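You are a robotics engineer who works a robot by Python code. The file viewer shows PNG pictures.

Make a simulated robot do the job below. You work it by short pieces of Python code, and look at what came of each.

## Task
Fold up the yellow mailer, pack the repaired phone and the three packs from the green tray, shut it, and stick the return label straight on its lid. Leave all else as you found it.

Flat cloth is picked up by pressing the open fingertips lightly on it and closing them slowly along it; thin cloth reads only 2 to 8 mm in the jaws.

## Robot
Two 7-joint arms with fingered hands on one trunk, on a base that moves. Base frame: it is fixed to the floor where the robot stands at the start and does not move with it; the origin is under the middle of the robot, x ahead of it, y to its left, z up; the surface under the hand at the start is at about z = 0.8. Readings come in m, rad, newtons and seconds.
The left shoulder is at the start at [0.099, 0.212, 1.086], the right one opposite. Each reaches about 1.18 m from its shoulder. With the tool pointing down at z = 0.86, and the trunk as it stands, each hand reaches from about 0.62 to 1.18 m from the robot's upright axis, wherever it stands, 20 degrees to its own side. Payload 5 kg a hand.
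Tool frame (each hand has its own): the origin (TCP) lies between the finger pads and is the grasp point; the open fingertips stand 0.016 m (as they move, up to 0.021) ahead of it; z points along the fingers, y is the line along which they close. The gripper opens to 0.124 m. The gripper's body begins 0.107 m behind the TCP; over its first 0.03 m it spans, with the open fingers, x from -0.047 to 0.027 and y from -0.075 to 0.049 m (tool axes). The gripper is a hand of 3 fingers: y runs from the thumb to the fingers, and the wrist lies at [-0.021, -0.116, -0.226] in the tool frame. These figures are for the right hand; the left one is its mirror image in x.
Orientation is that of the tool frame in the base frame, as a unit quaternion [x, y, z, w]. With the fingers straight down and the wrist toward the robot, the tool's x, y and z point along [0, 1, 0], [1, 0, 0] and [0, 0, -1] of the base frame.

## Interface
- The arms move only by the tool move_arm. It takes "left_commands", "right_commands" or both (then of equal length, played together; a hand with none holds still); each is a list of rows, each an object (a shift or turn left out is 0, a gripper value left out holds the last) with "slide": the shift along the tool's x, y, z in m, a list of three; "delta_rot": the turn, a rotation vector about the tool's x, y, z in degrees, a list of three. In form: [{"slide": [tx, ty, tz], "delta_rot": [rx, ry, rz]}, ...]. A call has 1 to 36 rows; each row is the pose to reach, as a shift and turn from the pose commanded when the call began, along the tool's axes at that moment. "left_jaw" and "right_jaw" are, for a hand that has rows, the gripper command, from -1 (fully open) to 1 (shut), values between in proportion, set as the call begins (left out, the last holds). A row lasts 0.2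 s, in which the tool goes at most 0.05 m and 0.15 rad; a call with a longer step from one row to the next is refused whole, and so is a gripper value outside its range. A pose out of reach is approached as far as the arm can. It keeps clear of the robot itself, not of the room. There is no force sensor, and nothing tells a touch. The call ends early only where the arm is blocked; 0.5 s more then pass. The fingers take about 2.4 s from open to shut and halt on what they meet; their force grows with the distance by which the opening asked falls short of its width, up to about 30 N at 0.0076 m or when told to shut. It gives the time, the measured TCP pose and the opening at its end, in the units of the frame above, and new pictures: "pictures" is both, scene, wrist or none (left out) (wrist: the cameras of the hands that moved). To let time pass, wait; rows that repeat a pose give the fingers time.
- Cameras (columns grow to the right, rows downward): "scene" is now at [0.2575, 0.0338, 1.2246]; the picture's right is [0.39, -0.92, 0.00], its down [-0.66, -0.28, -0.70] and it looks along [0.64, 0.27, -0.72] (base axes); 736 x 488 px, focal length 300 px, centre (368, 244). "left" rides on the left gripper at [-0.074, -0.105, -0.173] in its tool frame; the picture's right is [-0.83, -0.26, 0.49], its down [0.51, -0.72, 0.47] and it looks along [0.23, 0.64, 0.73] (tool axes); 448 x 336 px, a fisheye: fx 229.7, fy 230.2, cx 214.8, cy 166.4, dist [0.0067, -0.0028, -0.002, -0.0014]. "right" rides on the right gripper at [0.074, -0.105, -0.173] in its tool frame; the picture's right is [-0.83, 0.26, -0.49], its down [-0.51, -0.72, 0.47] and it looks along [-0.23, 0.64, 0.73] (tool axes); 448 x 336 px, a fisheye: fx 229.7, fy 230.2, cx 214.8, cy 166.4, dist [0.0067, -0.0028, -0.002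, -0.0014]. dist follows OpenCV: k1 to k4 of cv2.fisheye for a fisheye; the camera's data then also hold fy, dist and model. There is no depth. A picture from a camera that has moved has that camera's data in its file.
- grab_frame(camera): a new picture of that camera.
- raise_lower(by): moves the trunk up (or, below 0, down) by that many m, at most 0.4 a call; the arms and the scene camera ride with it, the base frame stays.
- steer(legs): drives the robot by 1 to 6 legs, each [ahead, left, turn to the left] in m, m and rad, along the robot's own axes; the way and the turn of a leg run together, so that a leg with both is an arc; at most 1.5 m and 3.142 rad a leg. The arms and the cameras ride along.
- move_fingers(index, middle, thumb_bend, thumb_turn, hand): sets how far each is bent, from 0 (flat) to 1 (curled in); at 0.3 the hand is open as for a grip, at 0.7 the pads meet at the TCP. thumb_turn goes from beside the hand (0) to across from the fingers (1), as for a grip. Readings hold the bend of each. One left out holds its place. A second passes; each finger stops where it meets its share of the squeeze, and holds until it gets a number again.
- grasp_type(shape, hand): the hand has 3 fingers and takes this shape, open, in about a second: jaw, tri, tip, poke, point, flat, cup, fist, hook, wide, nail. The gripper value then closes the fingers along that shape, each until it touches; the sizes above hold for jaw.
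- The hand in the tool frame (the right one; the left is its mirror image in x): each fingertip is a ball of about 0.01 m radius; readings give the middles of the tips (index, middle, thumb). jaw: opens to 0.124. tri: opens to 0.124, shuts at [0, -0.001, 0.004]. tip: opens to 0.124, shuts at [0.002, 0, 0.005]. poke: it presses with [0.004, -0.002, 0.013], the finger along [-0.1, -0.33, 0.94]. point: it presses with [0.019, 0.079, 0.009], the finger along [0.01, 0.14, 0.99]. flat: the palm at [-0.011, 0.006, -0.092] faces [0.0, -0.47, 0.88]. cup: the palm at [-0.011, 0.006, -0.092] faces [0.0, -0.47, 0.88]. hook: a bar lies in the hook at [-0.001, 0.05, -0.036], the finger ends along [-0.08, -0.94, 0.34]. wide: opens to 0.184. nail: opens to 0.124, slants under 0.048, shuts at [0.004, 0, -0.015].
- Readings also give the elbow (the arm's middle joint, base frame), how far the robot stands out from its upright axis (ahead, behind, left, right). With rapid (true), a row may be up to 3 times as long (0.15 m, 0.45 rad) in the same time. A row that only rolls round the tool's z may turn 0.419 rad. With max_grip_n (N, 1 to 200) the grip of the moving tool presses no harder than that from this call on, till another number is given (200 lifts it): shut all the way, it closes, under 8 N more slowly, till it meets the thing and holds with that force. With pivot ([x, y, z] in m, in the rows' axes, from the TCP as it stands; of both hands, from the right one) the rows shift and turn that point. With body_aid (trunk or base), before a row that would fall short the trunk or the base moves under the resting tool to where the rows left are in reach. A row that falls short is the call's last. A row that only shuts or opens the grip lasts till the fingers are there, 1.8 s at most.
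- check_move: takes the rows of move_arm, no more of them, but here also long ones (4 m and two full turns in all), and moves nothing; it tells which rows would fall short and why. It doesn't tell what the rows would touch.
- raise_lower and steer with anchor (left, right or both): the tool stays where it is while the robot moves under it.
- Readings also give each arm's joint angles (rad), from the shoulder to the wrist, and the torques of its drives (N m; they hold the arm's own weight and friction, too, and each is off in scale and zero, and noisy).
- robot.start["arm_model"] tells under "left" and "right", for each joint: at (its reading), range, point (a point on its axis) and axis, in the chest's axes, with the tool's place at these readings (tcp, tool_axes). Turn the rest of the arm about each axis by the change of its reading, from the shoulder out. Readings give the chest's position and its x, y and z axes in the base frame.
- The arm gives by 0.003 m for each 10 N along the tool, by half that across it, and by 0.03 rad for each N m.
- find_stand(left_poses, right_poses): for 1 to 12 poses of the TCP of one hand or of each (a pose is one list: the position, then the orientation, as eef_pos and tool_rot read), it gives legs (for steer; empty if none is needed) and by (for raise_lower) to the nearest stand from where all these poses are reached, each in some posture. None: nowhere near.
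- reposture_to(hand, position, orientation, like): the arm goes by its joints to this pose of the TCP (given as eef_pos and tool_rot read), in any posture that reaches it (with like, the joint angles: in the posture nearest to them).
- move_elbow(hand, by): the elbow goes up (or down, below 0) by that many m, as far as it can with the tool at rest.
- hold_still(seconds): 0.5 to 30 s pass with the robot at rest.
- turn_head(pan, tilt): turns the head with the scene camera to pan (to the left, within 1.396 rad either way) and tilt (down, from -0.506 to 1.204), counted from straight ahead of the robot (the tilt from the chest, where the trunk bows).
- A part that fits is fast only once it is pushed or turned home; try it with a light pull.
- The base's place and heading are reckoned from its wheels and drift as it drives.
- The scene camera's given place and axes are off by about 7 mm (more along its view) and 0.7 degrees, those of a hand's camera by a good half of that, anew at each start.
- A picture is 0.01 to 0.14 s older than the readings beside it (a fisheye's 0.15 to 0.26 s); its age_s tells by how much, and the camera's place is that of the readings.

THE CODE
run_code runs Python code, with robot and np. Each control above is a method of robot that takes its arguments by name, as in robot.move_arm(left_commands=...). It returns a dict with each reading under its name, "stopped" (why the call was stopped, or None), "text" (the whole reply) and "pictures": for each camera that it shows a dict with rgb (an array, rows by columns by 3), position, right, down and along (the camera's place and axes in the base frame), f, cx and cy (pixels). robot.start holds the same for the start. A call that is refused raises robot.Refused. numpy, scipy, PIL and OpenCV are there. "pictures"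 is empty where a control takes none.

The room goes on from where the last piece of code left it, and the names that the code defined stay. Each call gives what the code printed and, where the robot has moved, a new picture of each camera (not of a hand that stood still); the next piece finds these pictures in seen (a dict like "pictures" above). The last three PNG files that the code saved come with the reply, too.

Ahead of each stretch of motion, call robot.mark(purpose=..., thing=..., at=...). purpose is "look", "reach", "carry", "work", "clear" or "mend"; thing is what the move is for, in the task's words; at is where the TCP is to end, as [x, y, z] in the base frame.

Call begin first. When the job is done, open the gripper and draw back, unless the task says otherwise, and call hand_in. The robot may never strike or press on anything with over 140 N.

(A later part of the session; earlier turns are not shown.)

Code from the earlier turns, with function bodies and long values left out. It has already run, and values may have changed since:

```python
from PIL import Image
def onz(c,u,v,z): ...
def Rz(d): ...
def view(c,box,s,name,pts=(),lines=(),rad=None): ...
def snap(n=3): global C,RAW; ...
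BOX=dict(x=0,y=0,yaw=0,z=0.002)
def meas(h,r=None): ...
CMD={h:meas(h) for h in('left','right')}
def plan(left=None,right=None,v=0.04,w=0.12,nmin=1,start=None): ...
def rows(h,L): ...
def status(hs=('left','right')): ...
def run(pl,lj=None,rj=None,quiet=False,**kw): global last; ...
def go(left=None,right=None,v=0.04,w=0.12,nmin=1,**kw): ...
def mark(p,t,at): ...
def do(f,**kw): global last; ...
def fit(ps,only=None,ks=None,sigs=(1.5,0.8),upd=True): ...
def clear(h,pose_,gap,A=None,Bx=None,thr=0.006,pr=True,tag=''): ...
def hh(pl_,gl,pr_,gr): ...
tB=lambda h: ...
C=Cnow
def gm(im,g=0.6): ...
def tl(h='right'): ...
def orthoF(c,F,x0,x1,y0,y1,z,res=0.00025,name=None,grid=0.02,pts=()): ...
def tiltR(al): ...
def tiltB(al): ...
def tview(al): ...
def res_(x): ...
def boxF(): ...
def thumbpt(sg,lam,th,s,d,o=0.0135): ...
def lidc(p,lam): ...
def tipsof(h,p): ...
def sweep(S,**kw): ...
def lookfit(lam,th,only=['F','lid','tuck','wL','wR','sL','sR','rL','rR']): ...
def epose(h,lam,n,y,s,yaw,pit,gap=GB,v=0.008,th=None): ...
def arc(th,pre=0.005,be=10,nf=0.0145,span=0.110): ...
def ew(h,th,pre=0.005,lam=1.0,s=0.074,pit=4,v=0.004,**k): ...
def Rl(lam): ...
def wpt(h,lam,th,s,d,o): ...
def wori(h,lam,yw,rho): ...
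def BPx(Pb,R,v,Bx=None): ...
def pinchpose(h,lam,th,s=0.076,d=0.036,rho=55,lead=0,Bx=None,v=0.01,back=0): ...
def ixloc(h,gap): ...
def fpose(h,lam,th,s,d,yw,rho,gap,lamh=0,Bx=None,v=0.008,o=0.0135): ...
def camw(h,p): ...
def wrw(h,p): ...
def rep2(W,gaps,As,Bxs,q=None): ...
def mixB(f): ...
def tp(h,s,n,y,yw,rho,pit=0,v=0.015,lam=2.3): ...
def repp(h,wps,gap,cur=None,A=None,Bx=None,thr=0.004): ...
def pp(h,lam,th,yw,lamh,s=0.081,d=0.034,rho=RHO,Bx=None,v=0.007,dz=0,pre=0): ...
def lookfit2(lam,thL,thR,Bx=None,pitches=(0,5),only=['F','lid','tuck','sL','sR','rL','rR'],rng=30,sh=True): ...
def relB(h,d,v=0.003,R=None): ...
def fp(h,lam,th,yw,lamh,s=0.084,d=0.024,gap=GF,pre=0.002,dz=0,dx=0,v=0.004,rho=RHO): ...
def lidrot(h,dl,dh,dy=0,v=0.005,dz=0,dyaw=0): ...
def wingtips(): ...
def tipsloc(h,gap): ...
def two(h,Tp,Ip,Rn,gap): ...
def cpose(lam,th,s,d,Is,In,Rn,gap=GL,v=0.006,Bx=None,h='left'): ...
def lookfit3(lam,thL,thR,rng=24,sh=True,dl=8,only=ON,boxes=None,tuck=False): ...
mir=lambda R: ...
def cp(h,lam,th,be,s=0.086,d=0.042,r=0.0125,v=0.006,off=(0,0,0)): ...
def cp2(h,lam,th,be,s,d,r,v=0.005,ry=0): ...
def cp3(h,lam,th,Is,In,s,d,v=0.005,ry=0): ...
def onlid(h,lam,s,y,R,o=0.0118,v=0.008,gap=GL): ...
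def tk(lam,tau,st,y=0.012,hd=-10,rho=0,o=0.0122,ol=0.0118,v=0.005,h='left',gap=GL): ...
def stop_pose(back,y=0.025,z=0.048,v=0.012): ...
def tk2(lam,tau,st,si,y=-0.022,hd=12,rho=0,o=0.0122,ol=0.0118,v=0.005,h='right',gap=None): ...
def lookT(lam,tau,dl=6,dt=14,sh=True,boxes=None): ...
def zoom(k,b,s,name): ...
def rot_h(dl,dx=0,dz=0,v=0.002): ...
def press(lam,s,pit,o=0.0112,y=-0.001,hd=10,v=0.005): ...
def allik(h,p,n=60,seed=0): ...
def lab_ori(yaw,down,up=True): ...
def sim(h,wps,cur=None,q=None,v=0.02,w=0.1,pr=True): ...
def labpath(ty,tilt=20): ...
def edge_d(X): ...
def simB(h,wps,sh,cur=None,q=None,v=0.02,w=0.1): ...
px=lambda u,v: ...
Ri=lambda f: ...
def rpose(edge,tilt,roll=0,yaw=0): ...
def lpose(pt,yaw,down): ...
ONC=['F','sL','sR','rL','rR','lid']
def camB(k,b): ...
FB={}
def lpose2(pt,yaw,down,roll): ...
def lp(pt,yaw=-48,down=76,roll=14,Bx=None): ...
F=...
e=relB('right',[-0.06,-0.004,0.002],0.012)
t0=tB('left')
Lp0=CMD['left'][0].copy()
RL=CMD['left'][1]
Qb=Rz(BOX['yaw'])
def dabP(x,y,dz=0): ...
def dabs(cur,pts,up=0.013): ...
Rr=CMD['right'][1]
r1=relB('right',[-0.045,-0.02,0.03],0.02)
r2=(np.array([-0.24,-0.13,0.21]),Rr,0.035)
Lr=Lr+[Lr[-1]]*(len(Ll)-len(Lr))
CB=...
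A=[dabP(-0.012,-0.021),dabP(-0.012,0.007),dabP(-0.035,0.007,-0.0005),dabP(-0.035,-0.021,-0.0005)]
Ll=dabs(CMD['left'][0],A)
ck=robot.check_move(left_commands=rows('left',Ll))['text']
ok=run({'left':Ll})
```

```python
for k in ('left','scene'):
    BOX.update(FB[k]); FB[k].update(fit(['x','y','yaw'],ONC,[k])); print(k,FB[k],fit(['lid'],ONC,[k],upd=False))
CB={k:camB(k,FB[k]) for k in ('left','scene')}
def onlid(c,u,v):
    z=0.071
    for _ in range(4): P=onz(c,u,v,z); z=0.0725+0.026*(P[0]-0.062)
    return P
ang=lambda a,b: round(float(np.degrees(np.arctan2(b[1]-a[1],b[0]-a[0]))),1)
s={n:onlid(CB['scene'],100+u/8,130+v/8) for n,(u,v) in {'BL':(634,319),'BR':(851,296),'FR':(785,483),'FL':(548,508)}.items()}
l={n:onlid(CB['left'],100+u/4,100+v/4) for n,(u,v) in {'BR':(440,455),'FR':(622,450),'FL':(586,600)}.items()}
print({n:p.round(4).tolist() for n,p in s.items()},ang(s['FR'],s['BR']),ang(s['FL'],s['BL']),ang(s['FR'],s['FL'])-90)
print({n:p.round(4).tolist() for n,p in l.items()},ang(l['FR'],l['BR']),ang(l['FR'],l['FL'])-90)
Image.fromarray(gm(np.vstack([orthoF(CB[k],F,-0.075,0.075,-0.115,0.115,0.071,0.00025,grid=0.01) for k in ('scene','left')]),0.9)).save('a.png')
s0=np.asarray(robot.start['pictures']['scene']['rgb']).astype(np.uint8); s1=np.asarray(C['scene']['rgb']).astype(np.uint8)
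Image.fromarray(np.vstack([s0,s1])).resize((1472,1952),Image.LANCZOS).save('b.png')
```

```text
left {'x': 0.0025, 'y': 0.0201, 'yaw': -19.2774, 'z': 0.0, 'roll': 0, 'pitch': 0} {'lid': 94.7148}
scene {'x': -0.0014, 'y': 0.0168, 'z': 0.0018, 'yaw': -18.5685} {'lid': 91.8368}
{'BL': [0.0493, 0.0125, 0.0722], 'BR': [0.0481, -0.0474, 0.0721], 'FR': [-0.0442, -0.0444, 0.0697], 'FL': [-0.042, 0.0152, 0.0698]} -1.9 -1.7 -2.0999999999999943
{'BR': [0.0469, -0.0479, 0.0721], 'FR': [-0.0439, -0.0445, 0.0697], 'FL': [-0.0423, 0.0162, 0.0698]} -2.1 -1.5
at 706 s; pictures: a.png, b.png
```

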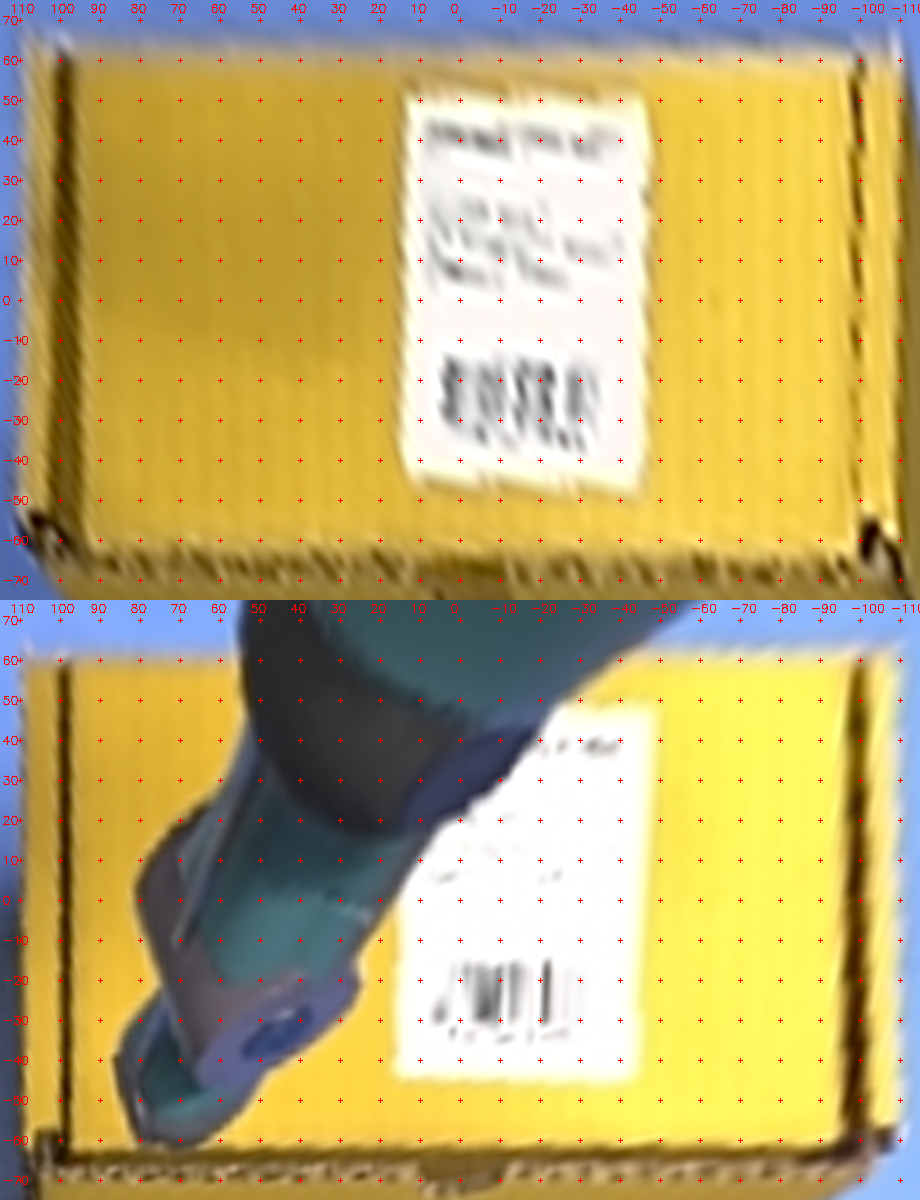

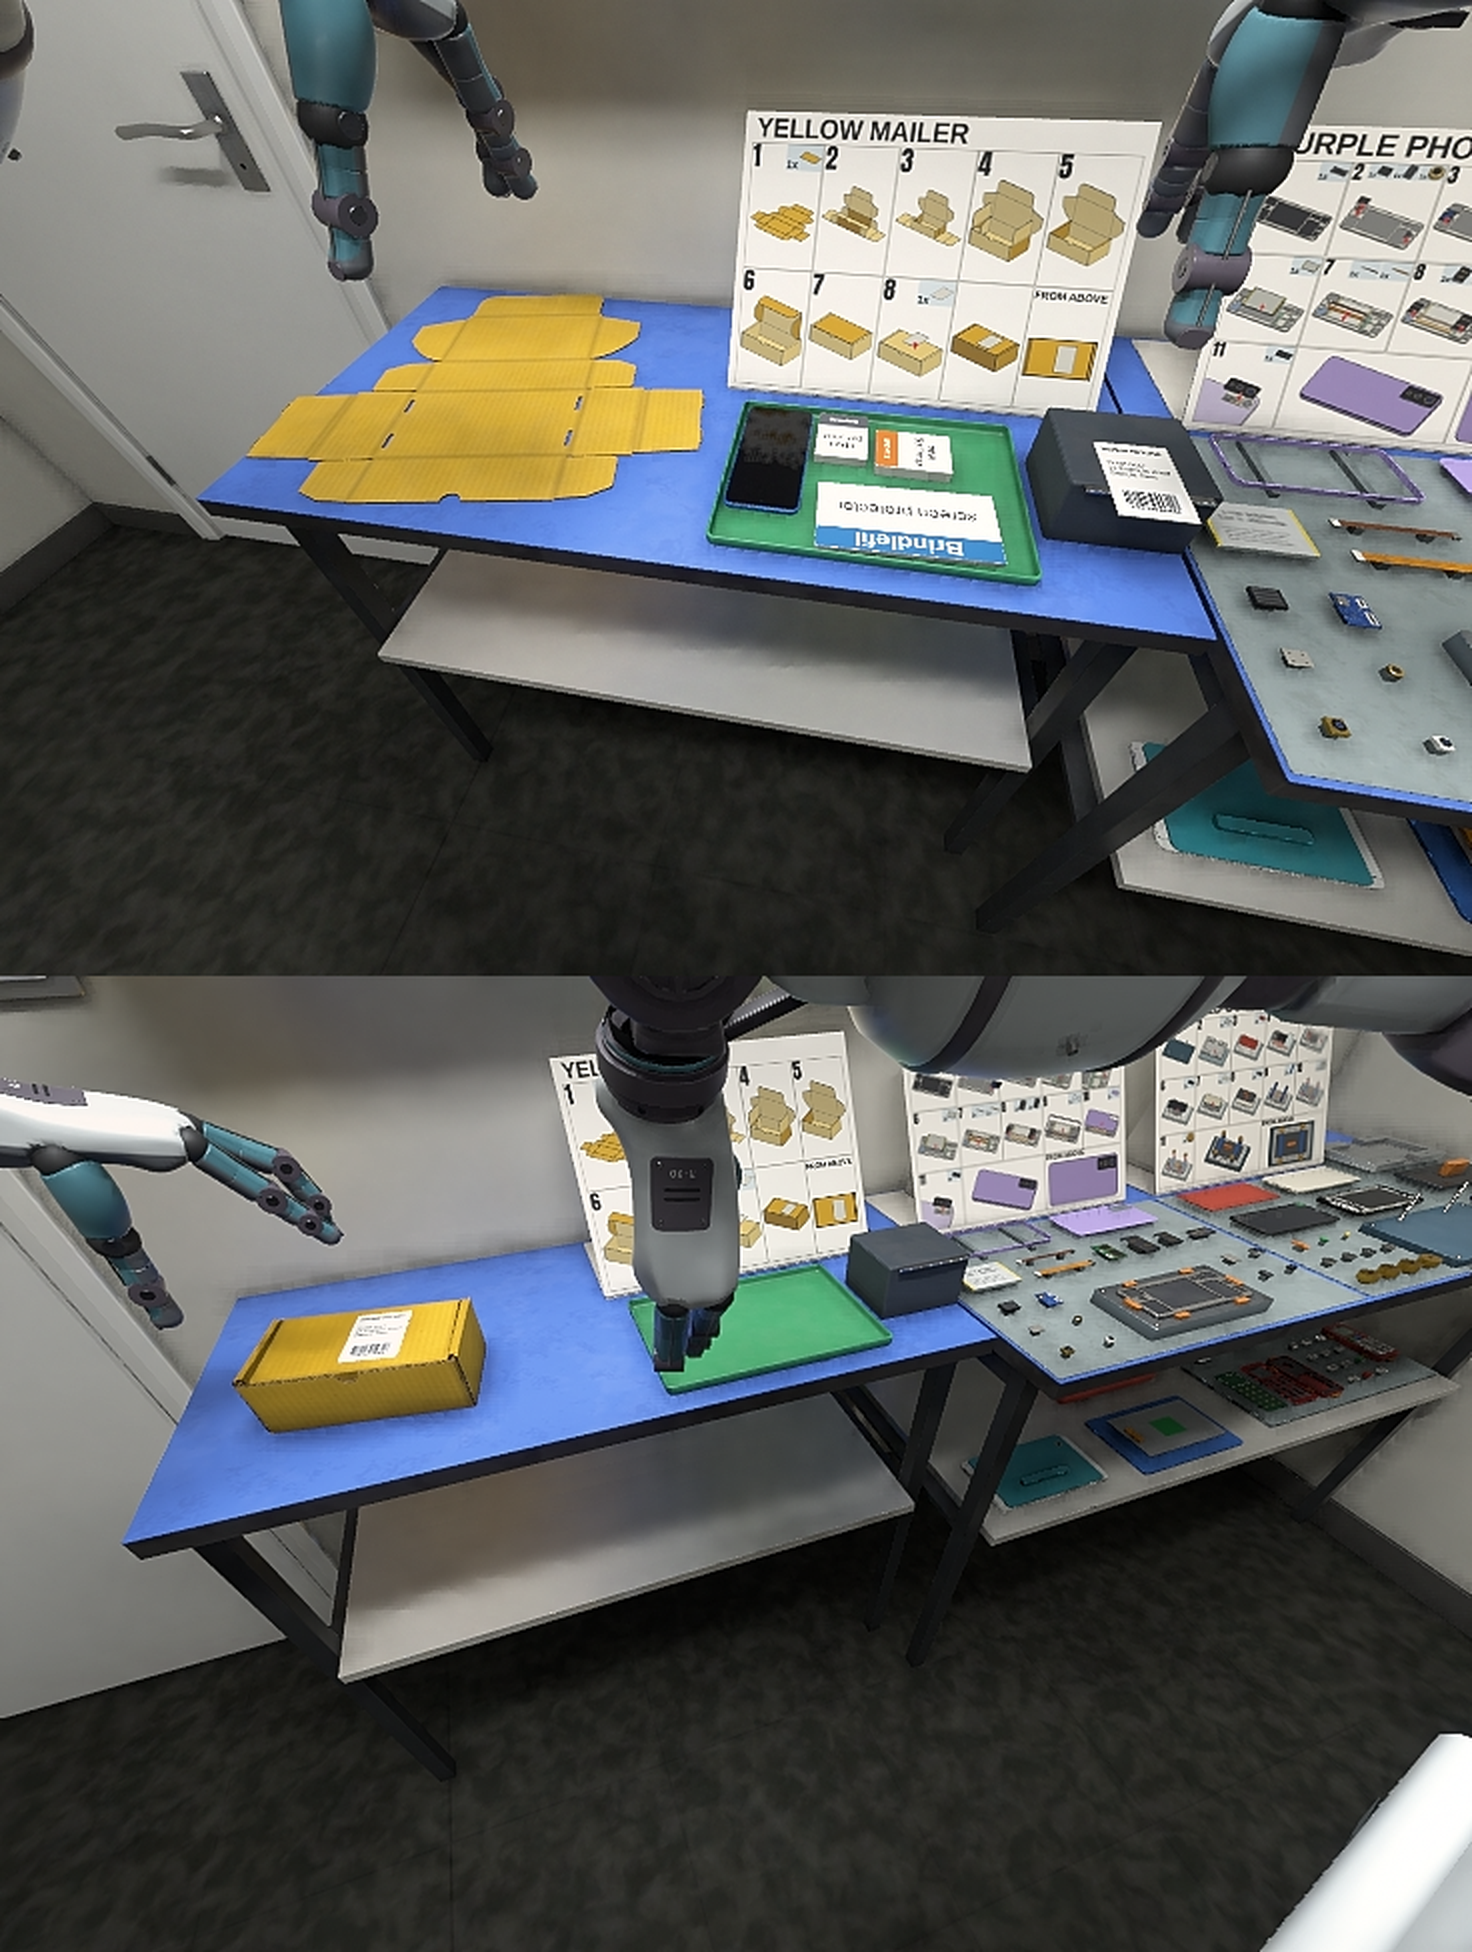

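Request:
hand_in()

```text
Handed in.
```

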